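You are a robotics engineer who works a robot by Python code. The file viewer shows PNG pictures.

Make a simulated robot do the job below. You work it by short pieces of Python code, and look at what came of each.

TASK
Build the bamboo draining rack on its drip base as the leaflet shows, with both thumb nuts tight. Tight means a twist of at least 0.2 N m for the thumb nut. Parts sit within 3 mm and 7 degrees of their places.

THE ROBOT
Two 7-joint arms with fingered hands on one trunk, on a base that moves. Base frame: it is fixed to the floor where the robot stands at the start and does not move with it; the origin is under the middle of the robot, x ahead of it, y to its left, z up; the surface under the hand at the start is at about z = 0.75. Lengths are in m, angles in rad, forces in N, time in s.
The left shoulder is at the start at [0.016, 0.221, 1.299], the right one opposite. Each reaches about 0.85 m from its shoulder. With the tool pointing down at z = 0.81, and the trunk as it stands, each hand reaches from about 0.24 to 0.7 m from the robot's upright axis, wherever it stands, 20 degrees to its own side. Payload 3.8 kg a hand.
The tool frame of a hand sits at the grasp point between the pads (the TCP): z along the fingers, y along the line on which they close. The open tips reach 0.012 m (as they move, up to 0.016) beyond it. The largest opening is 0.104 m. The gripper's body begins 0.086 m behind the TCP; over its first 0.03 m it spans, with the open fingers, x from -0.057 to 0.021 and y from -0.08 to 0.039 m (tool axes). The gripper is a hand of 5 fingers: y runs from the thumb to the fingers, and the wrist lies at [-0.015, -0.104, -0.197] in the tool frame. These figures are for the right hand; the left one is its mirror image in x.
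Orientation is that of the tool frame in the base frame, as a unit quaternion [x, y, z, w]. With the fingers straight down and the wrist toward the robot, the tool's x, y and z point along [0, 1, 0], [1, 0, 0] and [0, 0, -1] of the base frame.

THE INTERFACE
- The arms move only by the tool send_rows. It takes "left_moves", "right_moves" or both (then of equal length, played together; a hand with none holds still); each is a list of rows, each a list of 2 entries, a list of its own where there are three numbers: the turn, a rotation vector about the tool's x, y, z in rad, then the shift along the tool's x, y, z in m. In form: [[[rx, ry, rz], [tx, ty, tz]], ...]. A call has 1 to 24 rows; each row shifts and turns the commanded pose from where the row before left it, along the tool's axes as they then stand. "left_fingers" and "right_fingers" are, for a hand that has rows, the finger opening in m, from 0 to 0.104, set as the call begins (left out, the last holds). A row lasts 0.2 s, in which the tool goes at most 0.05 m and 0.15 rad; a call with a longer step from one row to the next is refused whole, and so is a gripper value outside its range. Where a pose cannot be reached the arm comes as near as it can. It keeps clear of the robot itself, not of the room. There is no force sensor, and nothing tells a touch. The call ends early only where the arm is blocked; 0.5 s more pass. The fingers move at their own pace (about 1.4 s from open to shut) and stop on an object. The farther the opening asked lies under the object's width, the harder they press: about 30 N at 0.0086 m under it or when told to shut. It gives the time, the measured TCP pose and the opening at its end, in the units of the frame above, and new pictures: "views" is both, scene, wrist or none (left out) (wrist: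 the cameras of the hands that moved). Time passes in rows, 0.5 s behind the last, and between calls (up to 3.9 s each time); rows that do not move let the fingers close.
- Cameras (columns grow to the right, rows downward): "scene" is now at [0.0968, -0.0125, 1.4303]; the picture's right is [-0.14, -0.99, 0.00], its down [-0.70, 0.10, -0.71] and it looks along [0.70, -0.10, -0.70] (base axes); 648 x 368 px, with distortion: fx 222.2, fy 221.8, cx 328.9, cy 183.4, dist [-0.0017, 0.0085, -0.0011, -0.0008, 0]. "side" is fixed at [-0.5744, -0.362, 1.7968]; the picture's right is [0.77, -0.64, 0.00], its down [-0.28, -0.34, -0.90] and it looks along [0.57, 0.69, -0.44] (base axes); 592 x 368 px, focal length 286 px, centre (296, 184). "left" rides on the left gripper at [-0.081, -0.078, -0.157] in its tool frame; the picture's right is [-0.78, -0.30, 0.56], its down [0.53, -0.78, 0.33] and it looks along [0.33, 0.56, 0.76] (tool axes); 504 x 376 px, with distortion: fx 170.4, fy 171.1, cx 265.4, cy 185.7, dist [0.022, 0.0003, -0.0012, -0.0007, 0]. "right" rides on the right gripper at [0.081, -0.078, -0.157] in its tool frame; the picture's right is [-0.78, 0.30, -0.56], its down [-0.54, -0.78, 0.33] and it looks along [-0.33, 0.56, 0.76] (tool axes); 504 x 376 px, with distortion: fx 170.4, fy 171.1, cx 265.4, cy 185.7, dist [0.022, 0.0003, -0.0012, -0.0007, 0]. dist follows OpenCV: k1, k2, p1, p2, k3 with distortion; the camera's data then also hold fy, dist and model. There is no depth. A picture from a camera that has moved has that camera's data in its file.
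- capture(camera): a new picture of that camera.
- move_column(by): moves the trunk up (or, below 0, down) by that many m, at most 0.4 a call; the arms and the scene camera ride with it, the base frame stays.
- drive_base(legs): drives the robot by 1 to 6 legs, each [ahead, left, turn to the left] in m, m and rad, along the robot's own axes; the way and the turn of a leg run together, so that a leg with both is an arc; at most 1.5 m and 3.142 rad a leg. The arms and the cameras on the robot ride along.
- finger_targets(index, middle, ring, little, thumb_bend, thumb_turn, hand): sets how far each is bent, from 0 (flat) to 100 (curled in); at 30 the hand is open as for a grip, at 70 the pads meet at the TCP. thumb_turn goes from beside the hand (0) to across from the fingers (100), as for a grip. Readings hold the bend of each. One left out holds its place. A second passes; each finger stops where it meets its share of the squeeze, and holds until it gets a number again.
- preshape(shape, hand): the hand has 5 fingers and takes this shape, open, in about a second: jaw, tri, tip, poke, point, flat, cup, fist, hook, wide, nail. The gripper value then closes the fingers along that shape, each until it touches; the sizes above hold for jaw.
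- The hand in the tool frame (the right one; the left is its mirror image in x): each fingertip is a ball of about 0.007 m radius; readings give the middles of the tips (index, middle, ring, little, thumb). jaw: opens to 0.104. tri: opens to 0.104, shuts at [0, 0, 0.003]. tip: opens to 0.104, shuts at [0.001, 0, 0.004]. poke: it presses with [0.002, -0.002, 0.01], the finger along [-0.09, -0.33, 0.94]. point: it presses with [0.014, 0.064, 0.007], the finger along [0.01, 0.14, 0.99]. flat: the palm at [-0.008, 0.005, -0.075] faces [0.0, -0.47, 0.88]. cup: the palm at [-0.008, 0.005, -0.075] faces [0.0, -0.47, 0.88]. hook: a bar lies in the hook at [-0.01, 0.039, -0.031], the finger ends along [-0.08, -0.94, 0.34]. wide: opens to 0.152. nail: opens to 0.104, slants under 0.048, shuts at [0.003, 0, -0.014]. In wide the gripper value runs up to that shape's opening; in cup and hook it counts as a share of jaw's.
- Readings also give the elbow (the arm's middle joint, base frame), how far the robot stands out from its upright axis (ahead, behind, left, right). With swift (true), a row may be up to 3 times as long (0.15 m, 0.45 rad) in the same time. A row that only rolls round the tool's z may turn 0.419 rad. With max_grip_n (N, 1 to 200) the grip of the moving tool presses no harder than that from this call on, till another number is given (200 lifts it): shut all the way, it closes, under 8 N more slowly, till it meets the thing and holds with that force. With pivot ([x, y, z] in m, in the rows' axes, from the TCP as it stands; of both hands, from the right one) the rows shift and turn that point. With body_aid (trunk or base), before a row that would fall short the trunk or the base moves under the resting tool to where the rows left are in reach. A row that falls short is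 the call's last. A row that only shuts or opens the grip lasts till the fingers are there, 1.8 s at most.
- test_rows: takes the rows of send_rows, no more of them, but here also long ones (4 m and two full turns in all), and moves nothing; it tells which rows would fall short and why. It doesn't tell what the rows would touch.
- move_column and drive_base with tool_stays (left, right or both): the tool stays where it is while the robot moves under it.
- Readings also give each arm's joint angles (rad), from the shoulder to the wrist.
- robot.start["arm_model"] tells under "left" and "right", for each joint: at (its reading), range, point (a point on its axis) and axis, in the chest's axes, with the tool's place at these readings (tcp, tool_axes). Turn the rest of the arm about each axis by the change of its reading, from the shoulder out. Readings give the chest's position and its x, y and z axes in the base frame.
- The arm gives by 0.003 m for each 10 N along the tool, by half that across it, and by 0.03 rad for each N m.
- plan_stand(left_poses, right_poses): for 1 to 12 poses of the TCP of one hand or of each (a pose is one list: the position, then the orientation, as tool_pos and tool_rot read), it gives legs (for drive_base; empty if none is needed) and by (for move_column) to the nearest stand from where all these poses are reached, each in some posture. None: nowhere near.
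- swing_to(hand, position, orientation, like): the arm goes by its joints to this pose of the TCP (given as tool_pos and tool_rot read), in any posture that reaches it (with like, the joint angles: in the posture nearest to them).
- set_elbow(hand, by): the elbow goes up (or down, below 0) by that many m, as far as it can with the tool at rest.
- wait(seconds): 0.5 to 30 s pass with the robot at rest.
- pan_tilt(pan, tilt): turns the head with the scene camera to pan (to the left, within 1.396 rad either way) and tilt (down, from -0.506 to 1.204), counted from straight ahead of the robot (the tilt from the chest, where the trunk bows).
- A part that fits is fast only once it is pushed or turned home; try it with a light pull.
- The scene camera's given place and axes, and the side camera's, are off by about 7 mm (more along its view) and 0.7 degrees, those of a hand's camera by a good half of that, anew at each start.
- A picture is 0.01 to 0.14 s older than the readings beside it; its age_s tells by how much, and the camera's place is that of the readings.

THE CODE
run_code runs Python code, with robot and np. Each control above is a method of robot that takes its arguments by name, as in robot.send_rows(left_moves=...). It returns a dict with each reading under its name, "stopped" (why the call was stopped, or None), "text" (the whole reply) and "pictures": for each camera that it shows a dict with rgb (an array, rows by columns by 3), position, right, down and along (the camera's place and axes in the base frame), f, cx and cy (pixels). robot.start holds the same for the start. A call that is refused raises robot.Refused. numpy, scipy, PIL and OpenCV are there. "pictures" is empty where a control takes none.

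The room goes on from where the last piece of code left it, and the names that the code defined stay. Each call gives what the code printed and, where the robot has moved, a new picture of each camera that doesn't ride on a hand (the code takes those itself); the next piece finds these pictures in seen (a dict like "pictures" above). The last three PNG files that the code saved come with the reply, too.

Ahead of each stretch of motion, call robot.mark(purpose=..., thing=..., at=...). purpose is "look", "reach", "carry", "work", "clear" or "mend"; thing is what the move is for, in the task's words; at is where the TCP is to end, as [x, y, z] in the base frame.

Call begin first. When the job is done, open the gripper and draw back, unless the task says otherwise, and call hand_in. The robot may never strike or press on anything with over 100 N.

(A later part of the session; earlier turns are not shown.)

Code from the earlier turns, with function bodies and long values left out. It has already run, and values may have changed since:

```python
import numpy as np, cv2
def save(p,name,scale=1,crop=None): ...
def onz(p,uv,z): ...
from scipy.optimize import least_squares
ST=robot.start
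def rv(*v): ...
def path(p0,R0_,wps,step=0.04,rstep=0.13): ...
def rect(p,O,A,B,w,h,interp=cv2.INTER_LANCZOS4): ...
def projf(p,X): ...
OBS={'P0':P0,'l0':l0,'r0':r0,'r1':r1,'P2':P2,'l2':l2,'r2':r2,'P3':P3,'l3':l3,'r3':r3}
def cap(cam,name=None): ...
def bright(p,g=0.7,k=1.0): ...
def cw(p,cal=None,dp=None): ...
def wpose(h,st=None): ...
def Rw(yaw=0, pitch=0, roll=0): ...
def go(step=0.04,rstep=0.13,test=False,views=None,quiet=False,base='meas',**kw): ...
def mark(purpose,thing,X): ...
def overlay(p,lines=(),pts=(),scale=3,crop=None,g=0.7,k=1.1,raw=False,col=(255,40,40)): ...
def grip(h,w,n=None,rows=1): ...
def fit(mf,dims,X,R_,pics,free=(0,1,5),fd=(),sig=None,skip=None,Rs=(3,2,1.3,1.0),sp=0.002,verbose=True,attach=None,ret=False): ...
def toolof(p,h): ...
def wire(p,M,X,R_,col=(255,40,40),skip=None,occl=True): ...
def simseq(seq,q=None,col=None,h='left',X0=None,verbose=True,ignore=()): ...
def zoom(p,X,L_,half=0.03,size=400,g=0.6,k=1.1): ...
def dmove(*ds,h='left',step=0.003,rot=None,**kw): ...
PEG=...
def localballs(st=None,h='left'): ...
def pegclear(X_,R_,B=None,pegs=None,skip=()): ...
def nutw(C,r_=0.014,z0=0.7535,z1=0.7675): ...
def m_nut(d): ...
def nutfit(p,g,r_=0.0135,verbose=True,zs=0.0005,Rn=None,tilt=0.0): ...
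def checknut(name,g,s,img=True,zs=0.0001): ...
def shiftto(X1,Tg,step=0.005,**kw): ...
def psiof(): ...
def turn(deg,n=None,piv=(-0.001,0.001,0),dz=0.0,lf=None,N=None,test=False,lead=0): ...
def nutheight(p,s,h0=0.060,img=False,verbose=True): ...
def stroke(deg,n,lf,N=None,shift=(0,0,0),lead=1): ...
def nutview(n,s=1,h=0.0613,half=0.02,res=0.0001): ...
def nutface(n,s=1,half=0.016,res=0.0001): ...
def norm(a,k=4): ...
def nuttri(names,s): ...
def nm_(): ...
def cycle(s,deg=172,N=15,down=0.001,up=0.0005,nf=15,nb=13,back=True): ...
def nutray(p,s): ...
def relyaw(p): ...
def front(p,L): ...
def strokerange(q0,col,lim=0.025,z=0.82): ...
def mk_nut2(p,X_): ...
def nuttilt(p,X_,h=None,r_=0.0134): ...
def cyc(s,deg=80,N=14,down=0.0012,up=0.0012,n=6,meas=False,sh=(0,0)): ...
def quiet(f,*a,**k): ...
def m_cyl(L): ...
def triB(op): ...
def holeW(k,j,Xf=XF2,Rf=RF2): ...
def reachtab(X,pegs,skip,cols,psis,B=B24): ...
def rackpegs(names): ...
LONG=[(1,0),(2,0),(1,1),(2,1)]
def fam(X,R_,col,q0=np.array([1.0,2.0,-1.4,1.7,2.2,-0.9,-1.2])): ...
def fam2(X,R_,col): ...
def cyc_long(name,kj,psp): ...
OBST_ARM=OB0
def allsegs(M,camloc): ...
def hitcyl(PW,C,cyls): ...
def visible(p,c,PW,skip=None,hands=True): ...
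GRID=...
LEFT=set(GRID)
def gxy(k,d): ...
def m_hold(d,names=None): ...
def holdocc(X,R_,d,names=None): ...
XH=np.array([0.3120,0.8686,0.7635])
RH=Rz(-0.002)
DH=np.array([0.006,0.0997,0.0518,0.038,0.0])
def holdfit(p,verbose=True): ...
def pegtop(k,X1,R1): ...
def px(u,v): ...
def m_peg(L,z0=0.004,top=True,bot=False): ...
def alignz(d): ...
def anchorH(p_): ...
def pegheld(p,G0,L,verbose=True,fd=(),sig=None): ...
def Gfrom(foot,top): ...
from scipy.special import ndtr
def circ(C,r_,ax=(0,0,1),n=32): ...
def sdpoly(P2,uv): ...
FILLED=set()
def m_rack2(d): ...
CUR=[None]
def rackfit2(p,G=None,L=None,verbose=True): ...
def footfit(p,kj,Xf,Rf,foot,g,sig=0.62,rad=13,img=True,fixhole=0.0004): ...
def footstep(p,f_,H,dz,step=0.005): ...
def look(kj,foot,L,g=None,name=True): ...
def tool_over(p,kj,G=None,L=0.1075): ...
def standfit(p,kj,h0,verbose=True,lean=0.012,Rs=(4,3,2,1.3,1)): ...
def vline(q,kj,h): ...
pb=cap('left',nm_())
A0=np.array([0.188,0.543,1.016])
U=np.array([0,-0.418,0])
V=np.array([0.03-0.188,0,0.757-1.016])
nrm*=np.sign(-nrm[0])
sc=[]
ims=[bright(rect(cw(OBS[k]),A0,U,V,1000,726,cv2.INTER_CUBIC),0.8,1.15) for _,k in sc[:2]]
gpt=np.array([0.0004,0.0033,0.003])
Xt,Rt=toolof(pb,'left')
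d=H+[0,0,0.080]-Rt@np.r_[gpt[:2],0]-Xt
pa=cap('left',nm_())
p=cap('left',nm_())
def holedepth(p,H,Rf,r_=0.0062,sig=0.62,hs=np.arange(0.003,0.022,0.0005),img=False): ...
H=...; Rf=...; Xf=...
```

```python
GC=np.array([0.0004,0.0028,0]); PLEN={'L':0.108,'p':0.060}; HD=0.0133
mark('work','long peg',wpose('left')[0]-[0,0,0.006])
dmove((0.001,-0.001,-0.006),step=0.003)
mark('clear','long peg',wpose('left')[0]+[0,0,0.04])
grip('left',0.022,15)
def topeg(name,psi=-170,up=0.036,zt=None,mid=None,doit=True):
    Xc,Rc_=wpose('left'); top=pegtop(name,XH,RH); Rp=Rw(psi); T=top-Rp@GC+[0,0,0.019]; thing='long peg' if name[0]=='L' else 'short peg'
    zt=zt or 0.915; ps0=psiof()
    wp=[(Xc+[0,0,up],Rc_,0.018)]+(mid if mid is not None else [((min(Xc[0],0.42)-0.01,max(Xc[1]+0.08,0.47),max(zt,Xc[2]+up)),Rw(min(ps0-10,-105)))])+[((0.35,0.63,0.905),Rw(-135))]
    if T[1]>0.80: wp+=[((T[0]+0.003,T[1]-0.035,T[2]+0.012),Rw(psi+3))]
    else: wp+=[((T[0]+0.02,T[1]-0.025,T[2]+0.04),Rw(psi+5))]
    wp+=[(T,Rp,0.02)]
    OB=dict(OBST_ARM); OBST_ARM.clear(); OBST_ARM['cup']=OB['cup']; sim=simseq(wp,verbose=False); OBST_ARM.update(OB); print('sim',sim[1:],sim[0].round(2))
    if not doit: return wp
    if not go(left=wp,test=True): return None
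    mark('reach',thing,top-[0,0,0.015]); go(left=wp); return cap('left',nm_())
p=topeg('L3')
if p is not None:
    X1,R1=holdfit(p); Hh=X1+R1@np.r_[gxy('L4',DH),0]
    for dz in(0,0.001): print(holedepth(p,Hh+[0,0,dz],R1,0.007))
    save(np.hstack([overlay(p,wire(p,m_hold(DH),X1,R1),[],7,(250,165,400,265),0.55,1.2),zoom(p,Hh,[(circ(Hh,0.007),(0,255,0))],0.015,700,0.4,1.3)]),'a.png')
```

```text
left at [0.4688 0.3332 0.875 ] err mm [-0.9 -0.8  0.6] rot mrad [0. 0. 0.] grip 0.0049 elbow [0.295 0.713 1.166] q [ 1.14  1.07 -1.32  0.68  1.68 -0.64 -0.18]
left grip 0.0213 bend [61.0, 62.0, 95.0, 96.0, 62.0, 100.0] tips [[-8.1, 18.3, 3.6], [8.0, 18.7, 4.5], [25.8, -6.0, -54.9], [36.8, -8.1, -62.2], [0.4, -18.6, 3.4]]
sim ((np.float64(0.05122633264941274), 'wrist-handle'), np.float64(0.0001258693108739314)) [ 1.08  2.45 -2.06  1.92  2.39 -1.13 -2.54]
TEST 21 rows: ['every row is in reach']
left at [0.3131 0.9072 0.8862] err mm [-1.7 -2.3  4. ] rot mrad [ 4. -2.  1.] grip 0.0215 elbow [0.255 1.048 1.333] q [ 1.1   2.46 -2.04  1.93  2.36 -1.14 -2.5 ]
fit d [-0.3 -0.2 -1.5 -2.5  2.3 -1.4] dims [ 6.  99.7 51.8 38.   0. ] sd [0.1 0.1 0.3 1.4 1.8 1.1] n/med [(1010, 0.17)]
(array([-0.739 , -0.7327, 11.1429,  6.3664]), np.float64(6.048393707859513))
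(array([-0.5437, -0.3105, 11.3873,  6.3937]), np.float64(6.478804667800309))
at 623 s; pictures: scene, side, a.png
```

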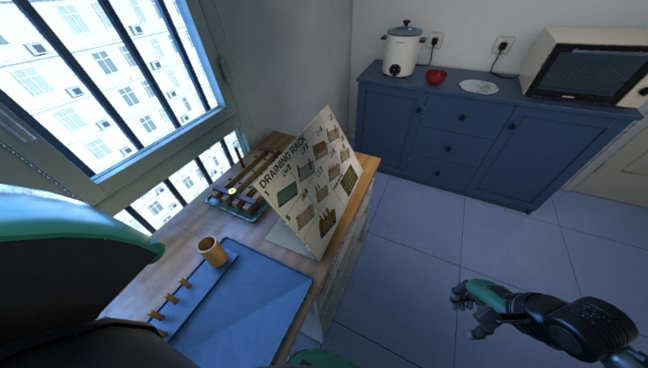

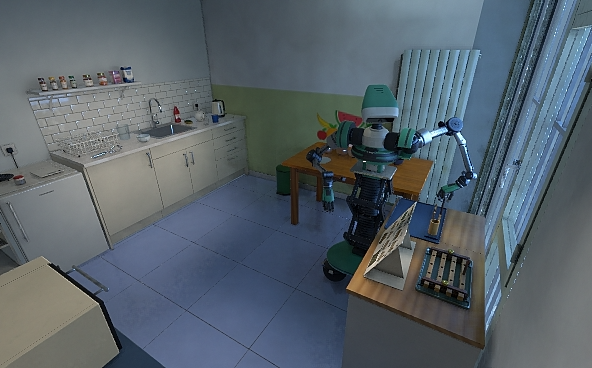

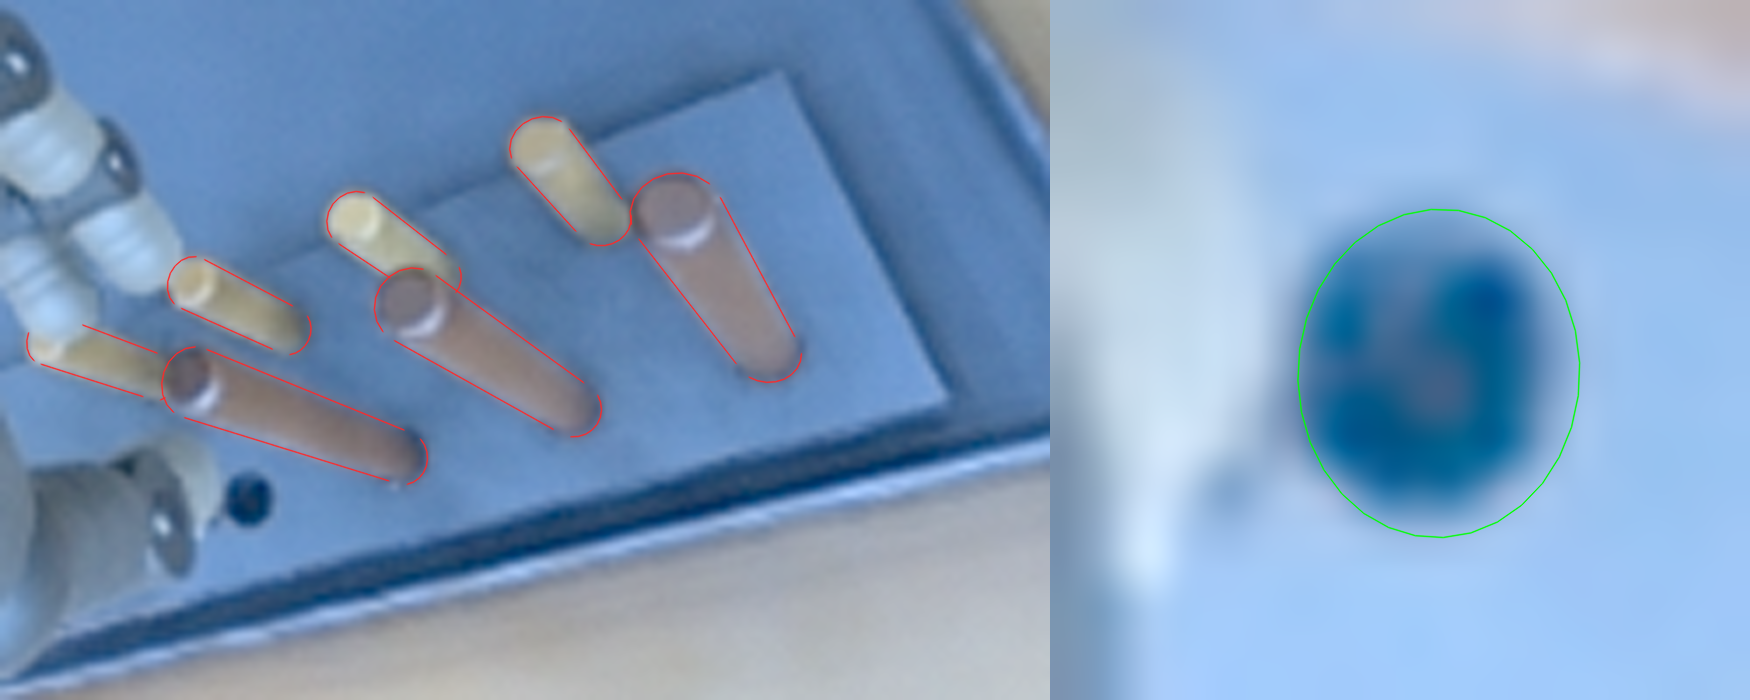

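```python
def pick(name,p,psi=-170,depth=0.014):
    X1,R1=holdfit(p,False); top=pegtop(name,X1,R1); Rp=Rw(psi); T=top+[0,0,-depth]-Rp@GC
    Xt,Rt=toolof(p,'left'); Xc,Rc_=wpose('left'); Tn=Xc+T-Xt
    go(left=[(Tn+[0,0,depth+0.008],Rp,0.015),(Tn,Rp,0.011)])
    p0=cap('left',nm_()); X1,R1=holdfit(p0,False); top=pegtop(name,X1,R1); Xt,Rt=toolof(p0,'left'); t=Rt.T@(top-Xt); print('top in tool',(t*1e3).round(1))
    e=t[:2]-GC[:2]
    if np.abs(e).max()>0.0022:
        dmove(tuple(Rt@np.r_[e,0]),step=0.004); p0=cap('left',nm_()); X1,R1=holdfit(p0,False); top=pegtop(name,X1,R1); Xt,Rt=toolof(p0,'left'); t=Rt.T@(top-Xt); print('top in tool',(t*1e3).round(1))
    grip('left',0.004,15); p1=cap('left',nm_())
    im=np.hstack([overlay(q,wire(q,m_hold(DH,[name]),X1,R1),[],11,(235,185,315,245),0.5,1.2) for q in (p0,p1)])
    LEFT.discard(name); return t,p1,im
t,p1,im=pick('L3',p); save(im,'a.png')
```

```text
left at [0.3161 0.9099 0.8483] err mm [ 2.7  1.4 -2.1] rot mrad [ 2. -2.  1.] grip 0.0215 elbow [0.27  1.042 1.31 ] q [ 1.18  2.38 -2.16  1.86  2.35 -1.09 -2.53]
top in tool [  1.3   4.2 -15.5]
left grip 0.0066 bend [70.0, 68.0, 99.0, 100.0, 68.0, 100.0] tips [[-9.2, 6.7, 3.2], [9.1, 10.0, 3.0], [24.5, -7.1, -61.3], [35.6, -7.4, -66.8], [-1.1, -7.8, 2.2]]
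at 626 s; pictures: scene, side, a.png
```

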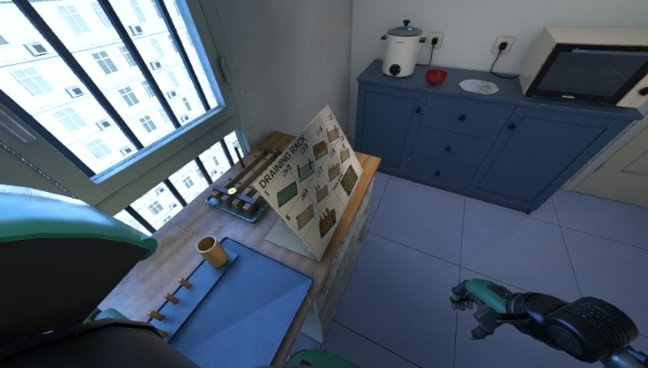

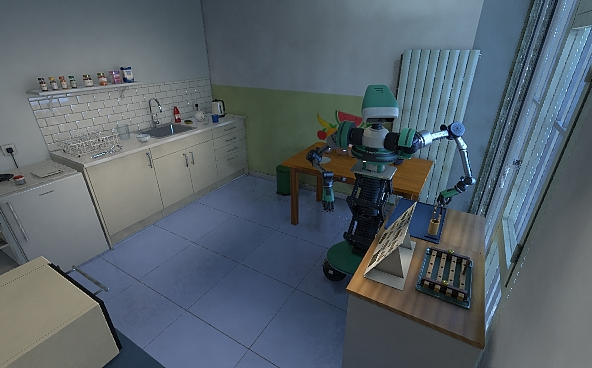

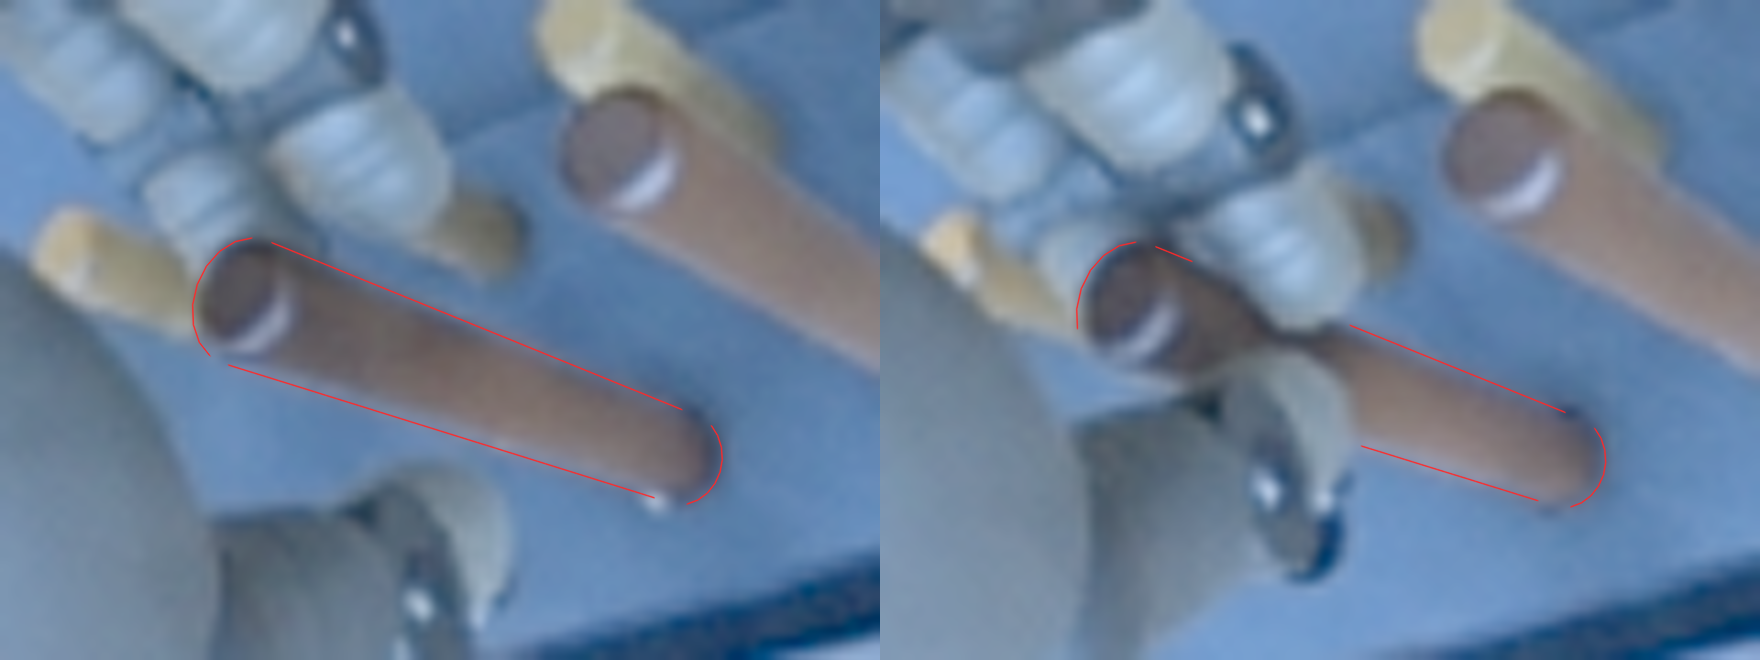

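```python
def carry(name,kj,psi,t,mid=None,hov=0.009,doit=True):
    L=PLEN[name[0]]; thing='long peg' if name[0]=='L' else 'short peg'; foot=np.array([0.0007,0.002,L+t[2]]); h=holeW(*kj); R_=Rw(psi); Xc,Rc_=wpose('left'); ps0=psiof()
    Tf=h+[0,0,hov]-R_@foot; zc=(0.829 if name[0]=='L' else 0.858)+foot[2]
    wp=[(Xc+[0,0,0.008],Rc_,0.008),(Xc+[0,0,0.024],Rc_,0.016)]
    if mid is None: mid=[((Xc[0]+0.032,Xc[1]-0.012,Xc[2]+0.046),Rw(ps0+2),0.02),((0.36,Xc[1]-0.07,0.915),Rw(ps0+10)),((0.368,0.62,zc),Rw(-132)),((Tf[0]-0.006,Tf[1]+0.055,zc),Rw(psi-7))]
    wp+=mid+[(Tf,R_,0.022)]
    OB=dict(OBST_ARM); OBST_ARM.clear(); OBST_ARM['cup']=OB['cup']; sim=simseq(wp,verbose=False); OBST_ARM.update(OB); print('sim',sim[1:],sim[0].round(2))
    pg={str(k):(holeW(*k)[:2],0.0075,0.891 if k in LONG else 0.843) for k in FILLED}; pg.update({k:PEG[k] for k in list(LEFT)+['cup'] if k in PEG})
    B=localballs(); Bp=np.array([[*(foot*s+(1-s)*np.r_[foot[:2],0]-[0,0,0.006*s]),0.006] for s in np.linspace(0,1,12)])
    pth=path(Xc,Rc_,wp,0.01,0.05); print('hand clear',min(pegclear(X_,Rr,B,pg)[0] for X_,Rr in pth),'peg clear',min(pegclear(X_,Rr,Bp,pg)[0] for X_,Rr in pth))
    if not doit: return wp
    if not go(left=wp,test=True): return None
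    mark('carry',thing,Tf-[0,0,hov+HD]); go(left=wp); CUR[0]=kj
    print(ST['left_grip_width'],(np.array(ST['left_fingertips'])[[0,1,4]]*1e3).round(1).tolist())
    return look(kj,foot,L)
p,f_,H,im=carry('L3',(2,0),-90,t)
save(np.vstack([overlay(p,[],[],14,(240,195,321,250),0.6,1.1),im]),'a.png')
```

```text
sim ((np.float64(0.03773015984829204), 'wrist-handle'), np.float64(0.00013450919619754448)) [ 1.11  1.17 -1.23  0.88  1.8  -0.73 -0.48]
hand clear (18.7, 'L2', 0) peg clear (27.9, 'L2', 11)
TEST 22 rows: ['every row is in reach']
left at [0.4213 0.3374 0.8958] err mm [-0.6  1.4 -0.8] rot mrad [ 3.  2. -0.] grip 0.0051 elbow [0.308 0.735 1.172] q [ 1.09  1.16 -1.22  0.87  1.79 -0.73 -0.48]
0.0051 [[-7.9, 6.9, 4.1], [8.6, 8.6, 2.7], [0.0, -9.6, 2.5]]
foot in tool [ 1.1 -0.6 92.5] hole shift [-0.5  0.4] rms 4.6 foot-hole (W) [0.8 5.  7.8] tilt [-0.7 -2.5]
at 631 s; pictures: scene, side, a.png
```

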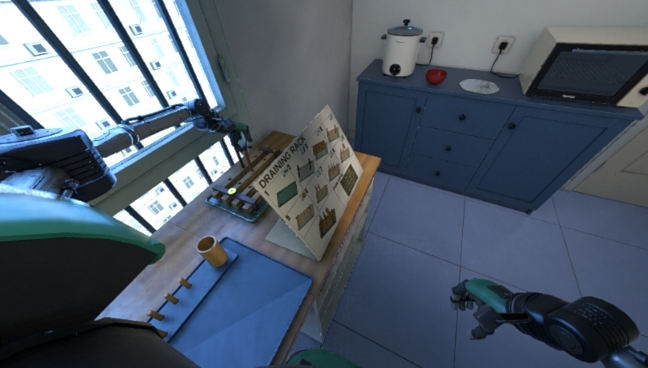

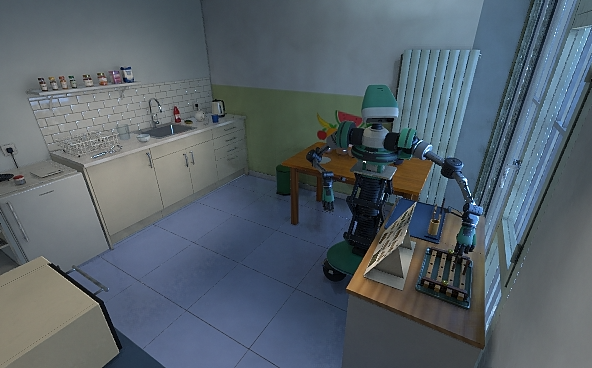

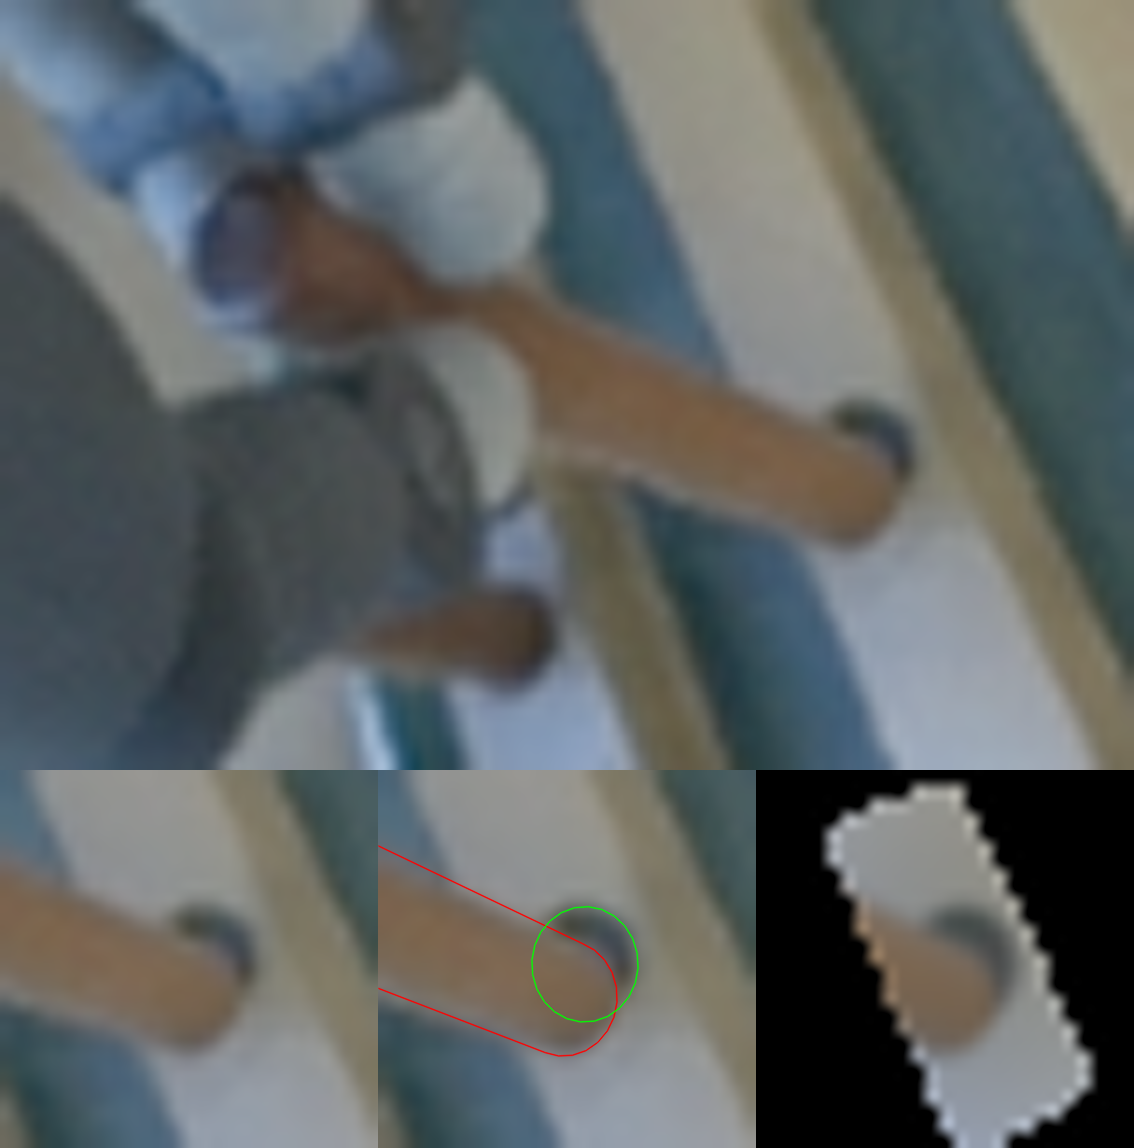

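```python
def align(p,kj,f_,dz,k=0.7,step=0.005,g=None):
    g=gpt if g is None else g; Xf,Rf=p['rf']; H0=holeW(*kj,Xf,Rf); Xt,Rt=toolof(p,'left'); ax=Rt@(g-f_); ax/=np.linalg.norm(ax); w=np.cross(ax,Rf[:,2])*k
    if np.linalg.norm(w)<0.012: w=w*0
    Tn=H0+[0,0,dz]-rv(w)@Rt@f_; d=Tn-Xt; print('move',(d*1e3).round(1),'turn',np.degrees(w).round(1)); dmove((*d,*w),step=step)
def err(p,kj,f_):
    Xf,Rf=p['rf']; Xt,Rt=toolof(p,'left'); return Xt+Rt@f_-holeW(*kj,Xf,Rf)
def look(kj,foot,L,g=None):
    p=cap('left',nm_()); g=gpt if g is None else g; Xf,Rf=rackfit2(p,Gfrom(foot,g),L,False); f_,H,im=footfit(p,kj,Xf,Rf,foot,g,fixhole=0.0001); p['rf']=(Xf,Rf); print('err',(err(p,kj,f_)*1e3).round(1)); return p,f_,H,im
align(p,(2,0),f_,0.0035)
p,f_,H,im=look((2,0),f_,PLEN['L']); save(im,'a.png')
```

```text
move [ 0.6 -2.5 -4.3] turn [-1.8  0.5  0. ]
left at [0.4218 0.3361 0.8936] err mm [-0.7  2.6  1.4] rot mrad [-3.  2. -0.] grip 0.0065 elbow [0.314 0.738 1.172] q [ 1.06  1.17 -1.2   0.88  1.84 -0.7  -0.51]
foot in tool [ 2.4  2.4 92.5] hole shift [ 0.  -0.6] rms 3.9 foot-hole (W) [ 0.5 -1.8  4.6] tilt [-0.8  1.1]
err [ 0.4 -2.4  4.6]
at 632 s; pictures: scene, side, a.png
```

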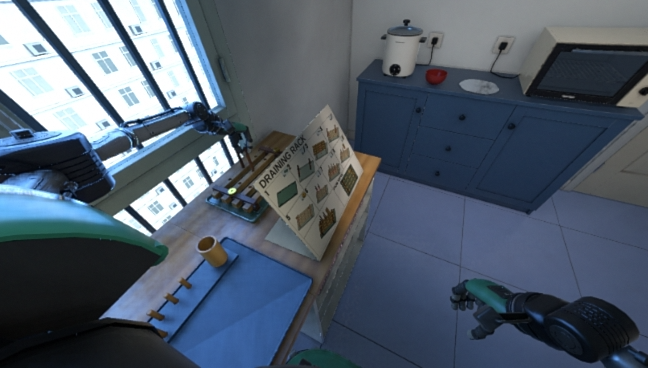

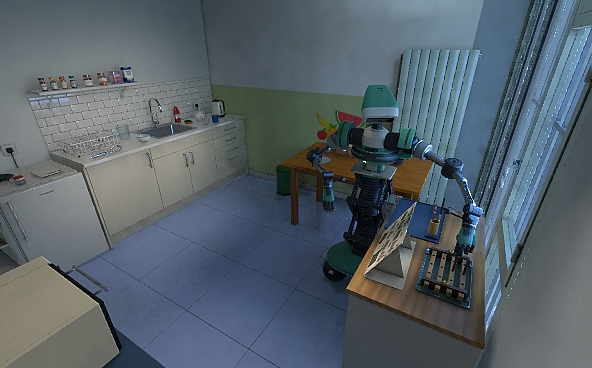

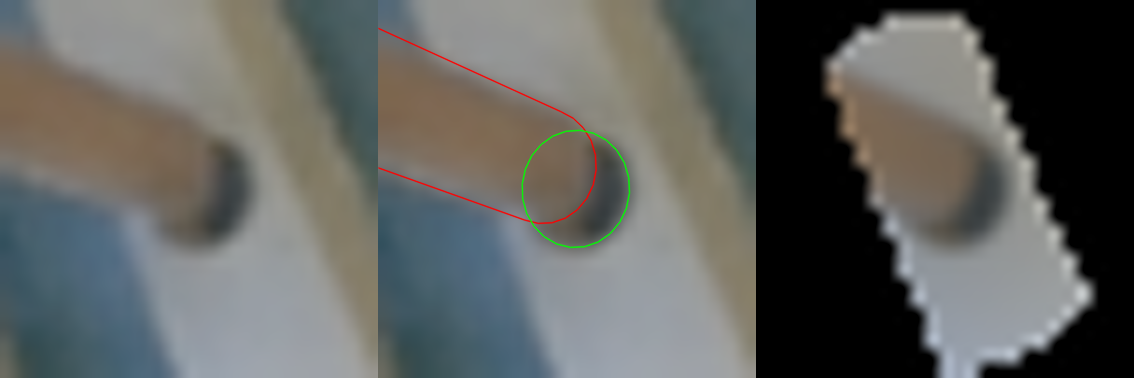

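```python
e=err(p,(2,0),f_); dmove((-e[0],-e[1]-0.0003,0.003-e[2]),step=0.003)
print(ST['left_fingertips'])
p,f_,H,im=look((2,0),f_,PLEN['L']); save(im,'a.png')
```

```text
left at [0.4216 0.3384 0.8907] err mm [-0.4  2.7  0.1] rot mrad [0. 0. 0.] grip 0.0055 elbow [0.31 0.74 1.17] q [ 1.05  1.18 -1.2   0.89  1.84 -0.69 -0.51]
[[-0.0093, 0.0066, 0.0034], [0.0086, 0.0086, 0.0027], [0.0252, -0.0037, -0.0654], [0.037, -0.005, -0.0707], [-0.0003, -0.0096, 0.0027]]
foot in tool [ 3.6 -0.1 92.5] hole shift [-0.3  0. ] rms 3.5 foot-hole (W) [1.9 2.2 2.9] tilt [-1.4 -0.4]
err [1.6 2.2 2.9]
at 632 s; pictures: scene, side, a.png
```

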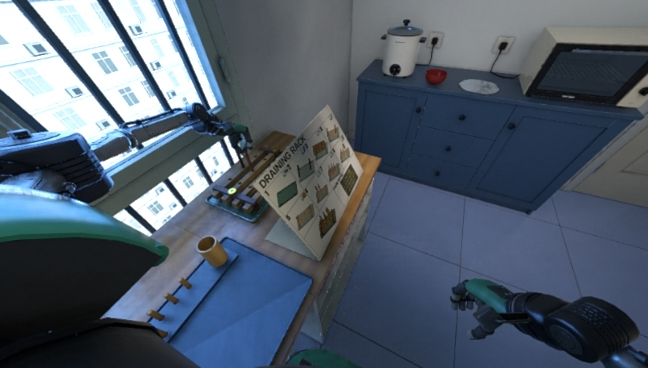

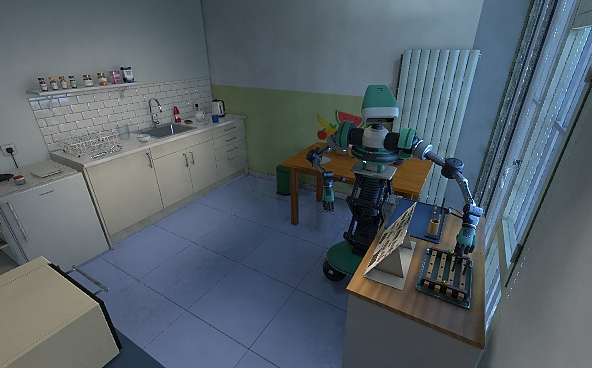

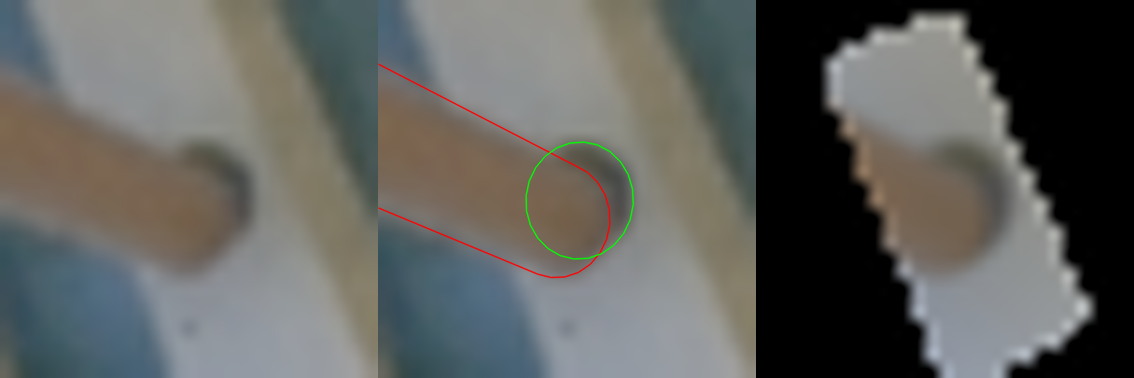

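```python
e=err(p,(2,0),f_); dmove((-e[0]*0.8,-e[1]*0.6,0.0),step=0.003,grip=3,hold=2)
print(ST['left_fingertips'])
p,f_,H,im=look((2,0),f_,PLEN['L']); save(np.vstack([overlay(p,[],[],14,(240,195,321,250),0.6,1.1),im]),'a.png')
```

```text
left at [0.4201 0.3379 0.8902] err mm [-0.7  3.6 -0.4] rot mrad [0. 0. 0.] grip 0.0056 elbow [0.31  0.738 1.173] q [ 1.05  1.17 -1.2   0.89  1.84 -0.69 -0.51]
[[-0.009, 0.0085, 0.0038], [0.0092, 0.0089, 0.0043], [0.0253, -0.006, -0.0625], [0.0363, -0.0066, -0.0681], [0.0003, -0.0104, 0.0028]]
foot in tool [ 1.4  0.9 92.5] hole shift [-0.1 -0.5] rms 4.3 foot-hole (W) [-2.3  0.3  2.1] tilt [-0.2  0.2]
err [-2.4 -0.1  2.1]
at 633 s; pictures: scene, side, a.png
```

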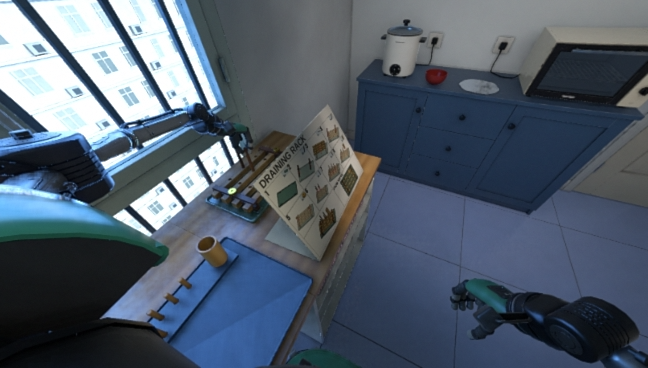

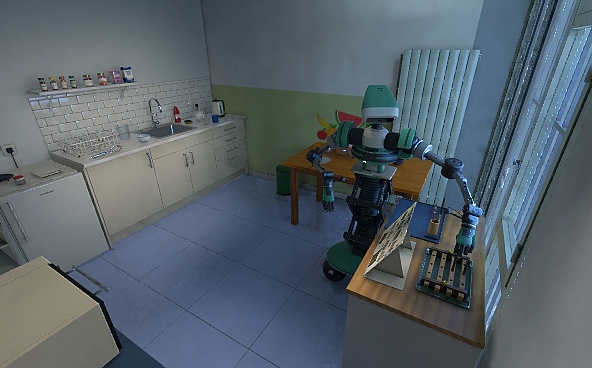

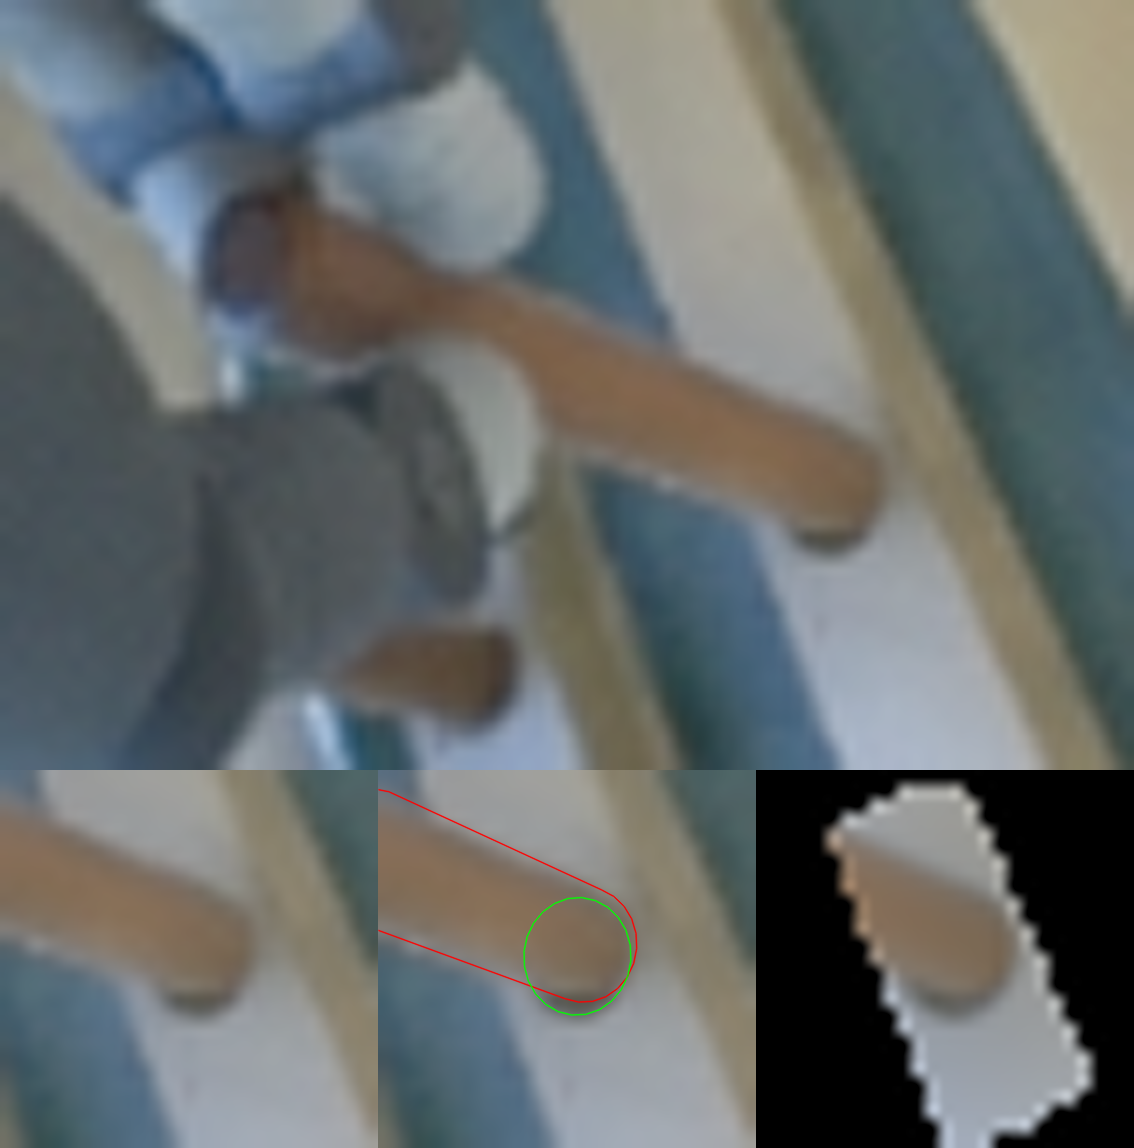

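```python
e=err(p,(2,0),f_); dmove((-e[0]*0.9,-e[1]-0.0002,0.0003),step=0.003)
print(ST['left_fingertips'])
p,f_,H,im=look((2,0),f_,PLEN['L']); e=err(p,(2,0),f_); ims=[im]
if np.hypot(*e[:2])<0.0012:
    dmove((-e[0]*0.7,-e[1]*0.7,-0.001),(0,0,-e[2]-0.004),step=0.003)
    pa=p; p=cap('left',nm_()); print('tool over hole',(tool_over(p,(2,0),Gfrom(f_,gpt))*1e3).round(1))
    ims.append(np.hstack([overlay(q,[],[],7,(240,190,321,250),0.6,1.1) for q in (pa,p)]))
save(np.vstack(ims),'a.png')
```

```text
left at [0.4216 0.3359 0.8901] err mm [-1.3  1.7 -0.8] rot mrad [-1.  2. -0.] grip 0.0057 elbow [0.308 0.737 1.17 ] q [ 1.06  1.16 -1.19  0.87  1.84 -0.69 -0.52]
[[-0.009, 0.0085, 0.0038], [0.0092, 0.0089, 0.0043], [0.0245, -0.0049, -0.0615], [0.0365, -0.0067, -0.0666], [0.0003, -0.0104, 0.0028]]
foot in tool [ 1.8  1.  92.5] hole shift [-0.1 -0.6] rms 3.8 foot-hole (W) [ 0.1 -0.1  2.2] tilt [-0.3  0.2]
err [ 0.  -0.7  2.2]
left at [0.4241 0.3356 0.8841] err mm [1.2 0.9 0.3] rot mrad [ 1. -2.  0.] grip 0.0057 elbow [0.308 0.735 1.17 ] q [ 1.04  1.16 -1.19  0.86  1.86 -0.69 -0.54]
tool over hole [ 0.   3.8 88.7]
at 635 s; pictures: scene, side, a.png
```

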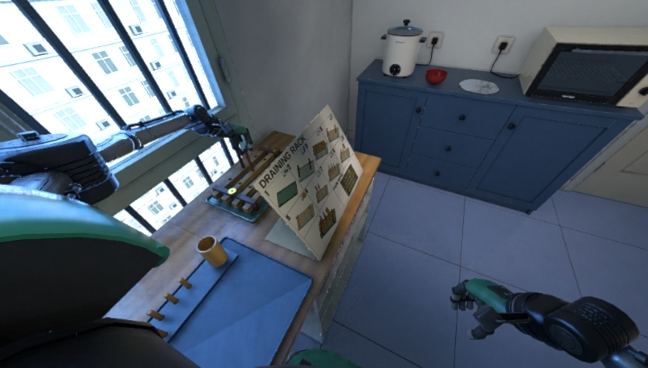

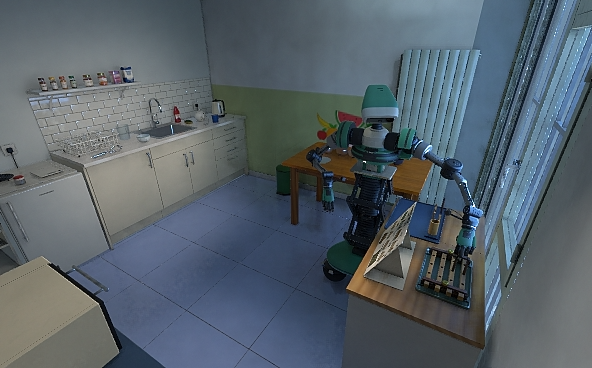

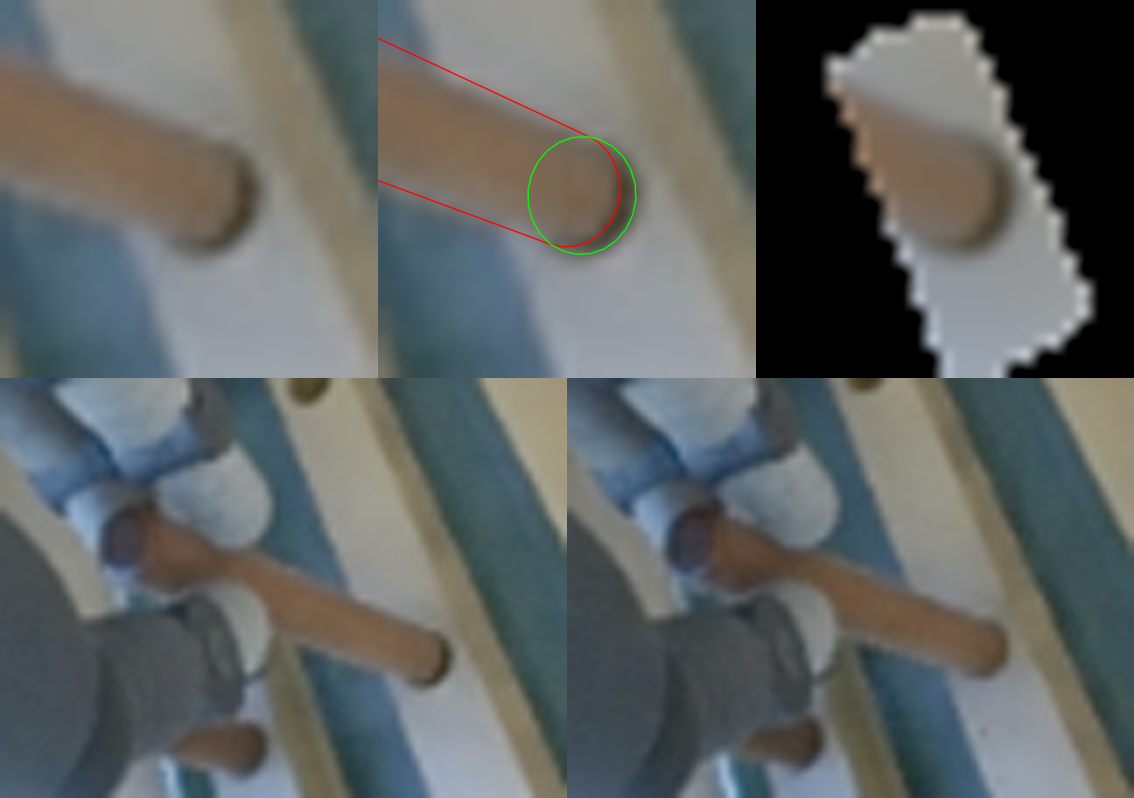

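```python
def seat(p,kj,f_,name):
    thing='long peg' if name[0]=='L' else 'short peg'; Xf,Rf=p['rf']; Xt,Rt=toolof(p,'left'); H0=holeW(*kj,Xf,Rf)
    d=H0+[0,0,f_[2]-HD-0.0025]-Rt@np.array([0.0004,0.0025,0])-Xt; d[:2]*=0.6; mark('work',thing,wpose('left')[0]+d); dmove(tuple(d),step=0.004)
    q=cap('left',nm_()); o=tool_over(q,kj,Gfrom(f_,gpt),PLEN[name[0]]); print('tool over hole',(o*1e3).round(1),'bottom at',round((f_[2]-HD)*1e3,1))
    return q,np.hstack([overlay(x,vline(x,kj,PLEN[name[0]]-HD),[],9,(240,190,321,250),0.6,1.1) for x in (p,q)])
def release(kj,name):
    mark('clear','long peg' if name[0]=='L' else 'short peg',wpose('left')[0]+[0,0,0.036]); grip('left',0.022,4); FILLED.add(kj); CUR[0]=None
q,im=seat(p,(2,0),f_,'L3'); save(im,'a.png')
release((2,0),'L3')
p=topeg('L2')
if p is not None:
    X1,R1=holdfit(p); save(overlay(p,wire(p,m_hold(DH),X1,R1),[],7,(250,165,400,265),0.55,1.2),'b.png')
```

```text
left at [0.4232 0.3368 0.8726] err mm [0.5 2.9 1. ] rot mrad [-1.  2.  2.] grip 0.0056 elbow [0.305 0.73  1.157] q [ 1.02  1.13 -1.18  0.82  1.87 -0.67 -0.57]
tool over hole [-0.7  2.8 77.1] bottom at 79.2
left grip 0.0217 bend [61.0, 61.0, 96.0, 96.0, 61.0, 100.0] tips [[-8.7, 17.6, 3.9], [9.3, 17.8, 4.0], [25.4, -6.2, -56.0], [36.1, -7.9, -62.4], [0.0, -18.9, 2.0]]
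sim ((np.float64(0.05170600717034817), 'wrist-handle'), np.float64(3.742479963353411e-05)) [ 1.03  2.48 -2.12  1.89  2.44 -1.12 -2.68]
TEST 21 rows: ['every row is in reach']
left at [0.3178 0.9488 0.8851] err mm [ 3.  -0.7  2.9] rot mrad [-0. -4. -4.] grip 0.0222 elbow [0.243 1.057 1.337] q [ 1.09  2.51 -2.11  1.89  2.37 -1.17 -2.62]
fit d [ 0.1  0.6  1.8  1.3  6.2 -1.8] dims [ 6.  99.7 51.8 38.   0. ] sd [0.1 0.2 0.5 1.8 2.1 0.8] n/med [(743, 0.14)]
at 642 s; pictures: scene, side, a.png, b.png
```

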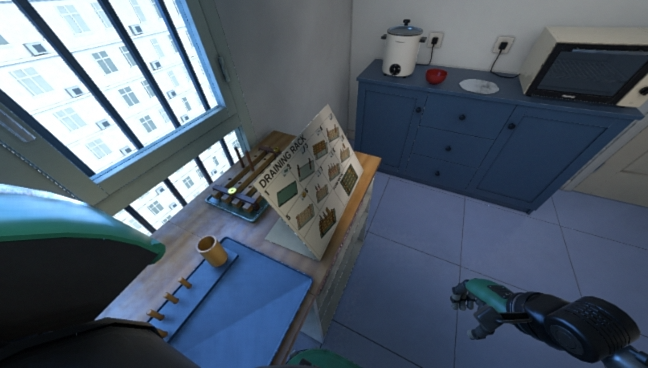

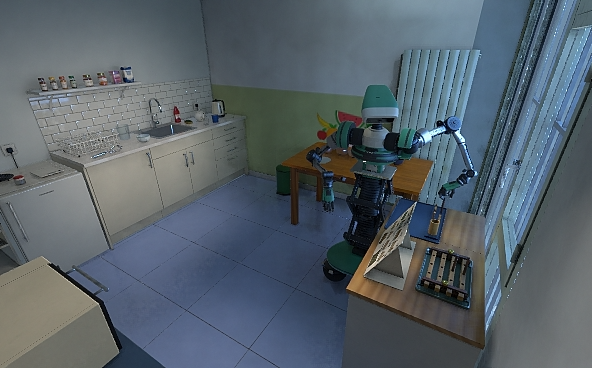

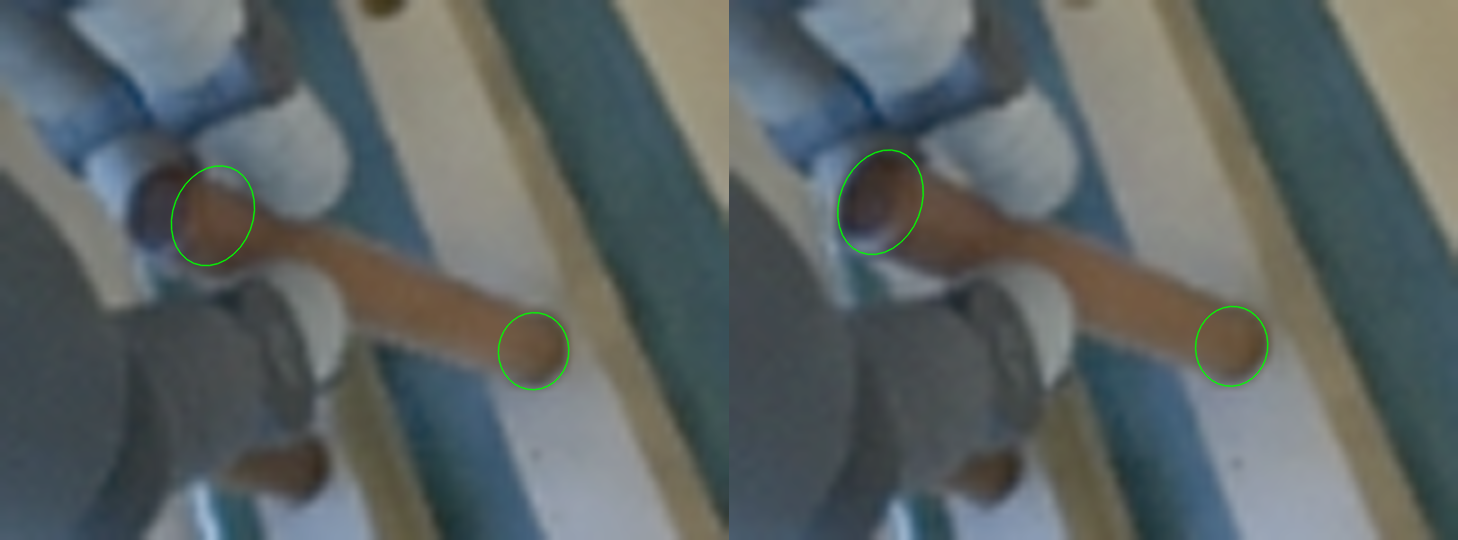

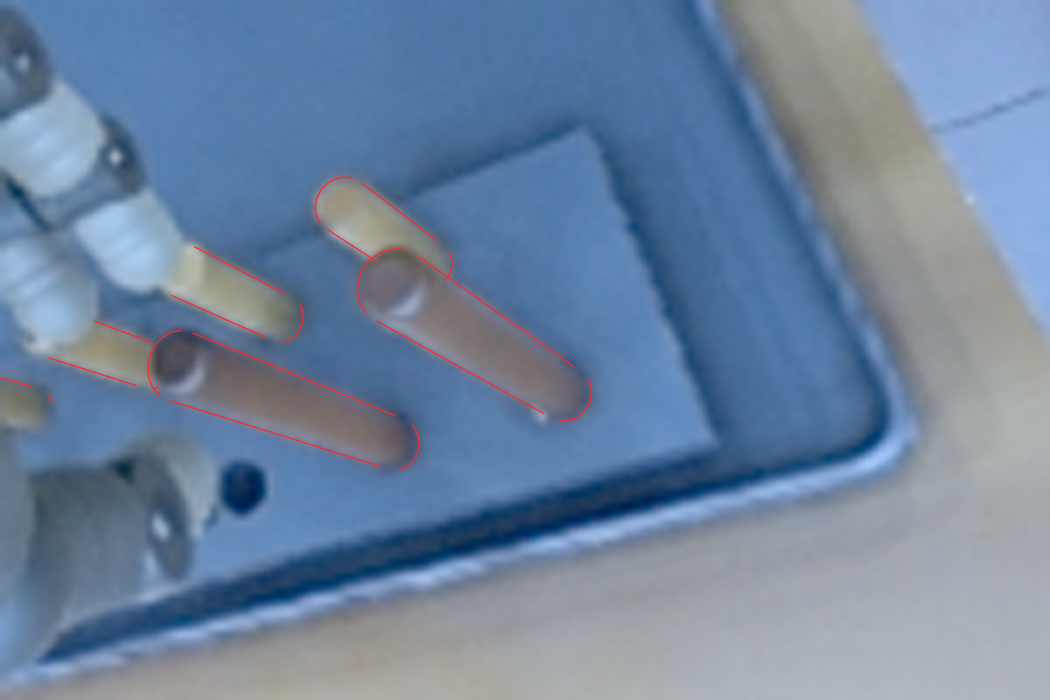

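```python
m_hold0=globals().get('m_hold0',m_hold)
EH=np.array([-0.056,0.0155,0.152,-0.25,0.0012])
def holdsegs(e,left=None):
    x0,x1,y1,y0,z=e; S_=[[[x0,-0.14,z],[x0,y1,z]],[[x0,y1,z],[x1,y1,z]],[[x1,y1,z],[x1,-0.14,z]]]
    for k in GRID:
        if k not in (LEFT if left is None else left):
            P_=circ(np.r_[gxy(k,DH),z],0.0064,n=12); S_+=np.stack([P_[:-1],P_[1:]],1).tolist()
    return np.array(S_)
q=OBS['l154']; c=cw(q); print(onz(c,[[250+1012/7,150+93/7],[250+1240/7,150+436/7]],0.7647)-XH)
es=[]
for nm,left in(('l154',set(GRID)),('l155',set(GRID)),('l57',set(GRID)),('l17',set(GRID)),(None,set(LEFT))):
    q=OBS[nm] if nm else p; L0=set(LEFT); LEFT.clear(); LEFT.update(left); m_hold=m_hold0
    X1,R1=holdfit(q,False); LEFT.clear(); LEFT.update(L0)
    _,_,e=fit(lambda e:dict(segs=holdsegs(e,left),boxes=[],cyl=[]),EH,X1,R1,[q],free=(),fd=(0,1,2),sig=[1]*6+[.004,.004,.004,1,1],Rs=(4,3,2,1.3),verbose=False); print(nm,(e*1e3).round(1)); es.append(e)
```

```text
[[-0.0537  0.1452  0.0012]
 [ 0.018   0.1452  0.0012]]
l154 [ -55.2   19.5  145.3 -250.     1.2]
l155 [ -55.4   20.   147.4 -250.     1.2]
l57 [ -55.5   18.1  152.  -250.     1.2]
l17 [ -55.3   18.7  152.  -250.     1.2]
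None [ -55.    19.7  145.7 -250.     1.2]
at 642 s; pictures: none, as the robot has not moved
```

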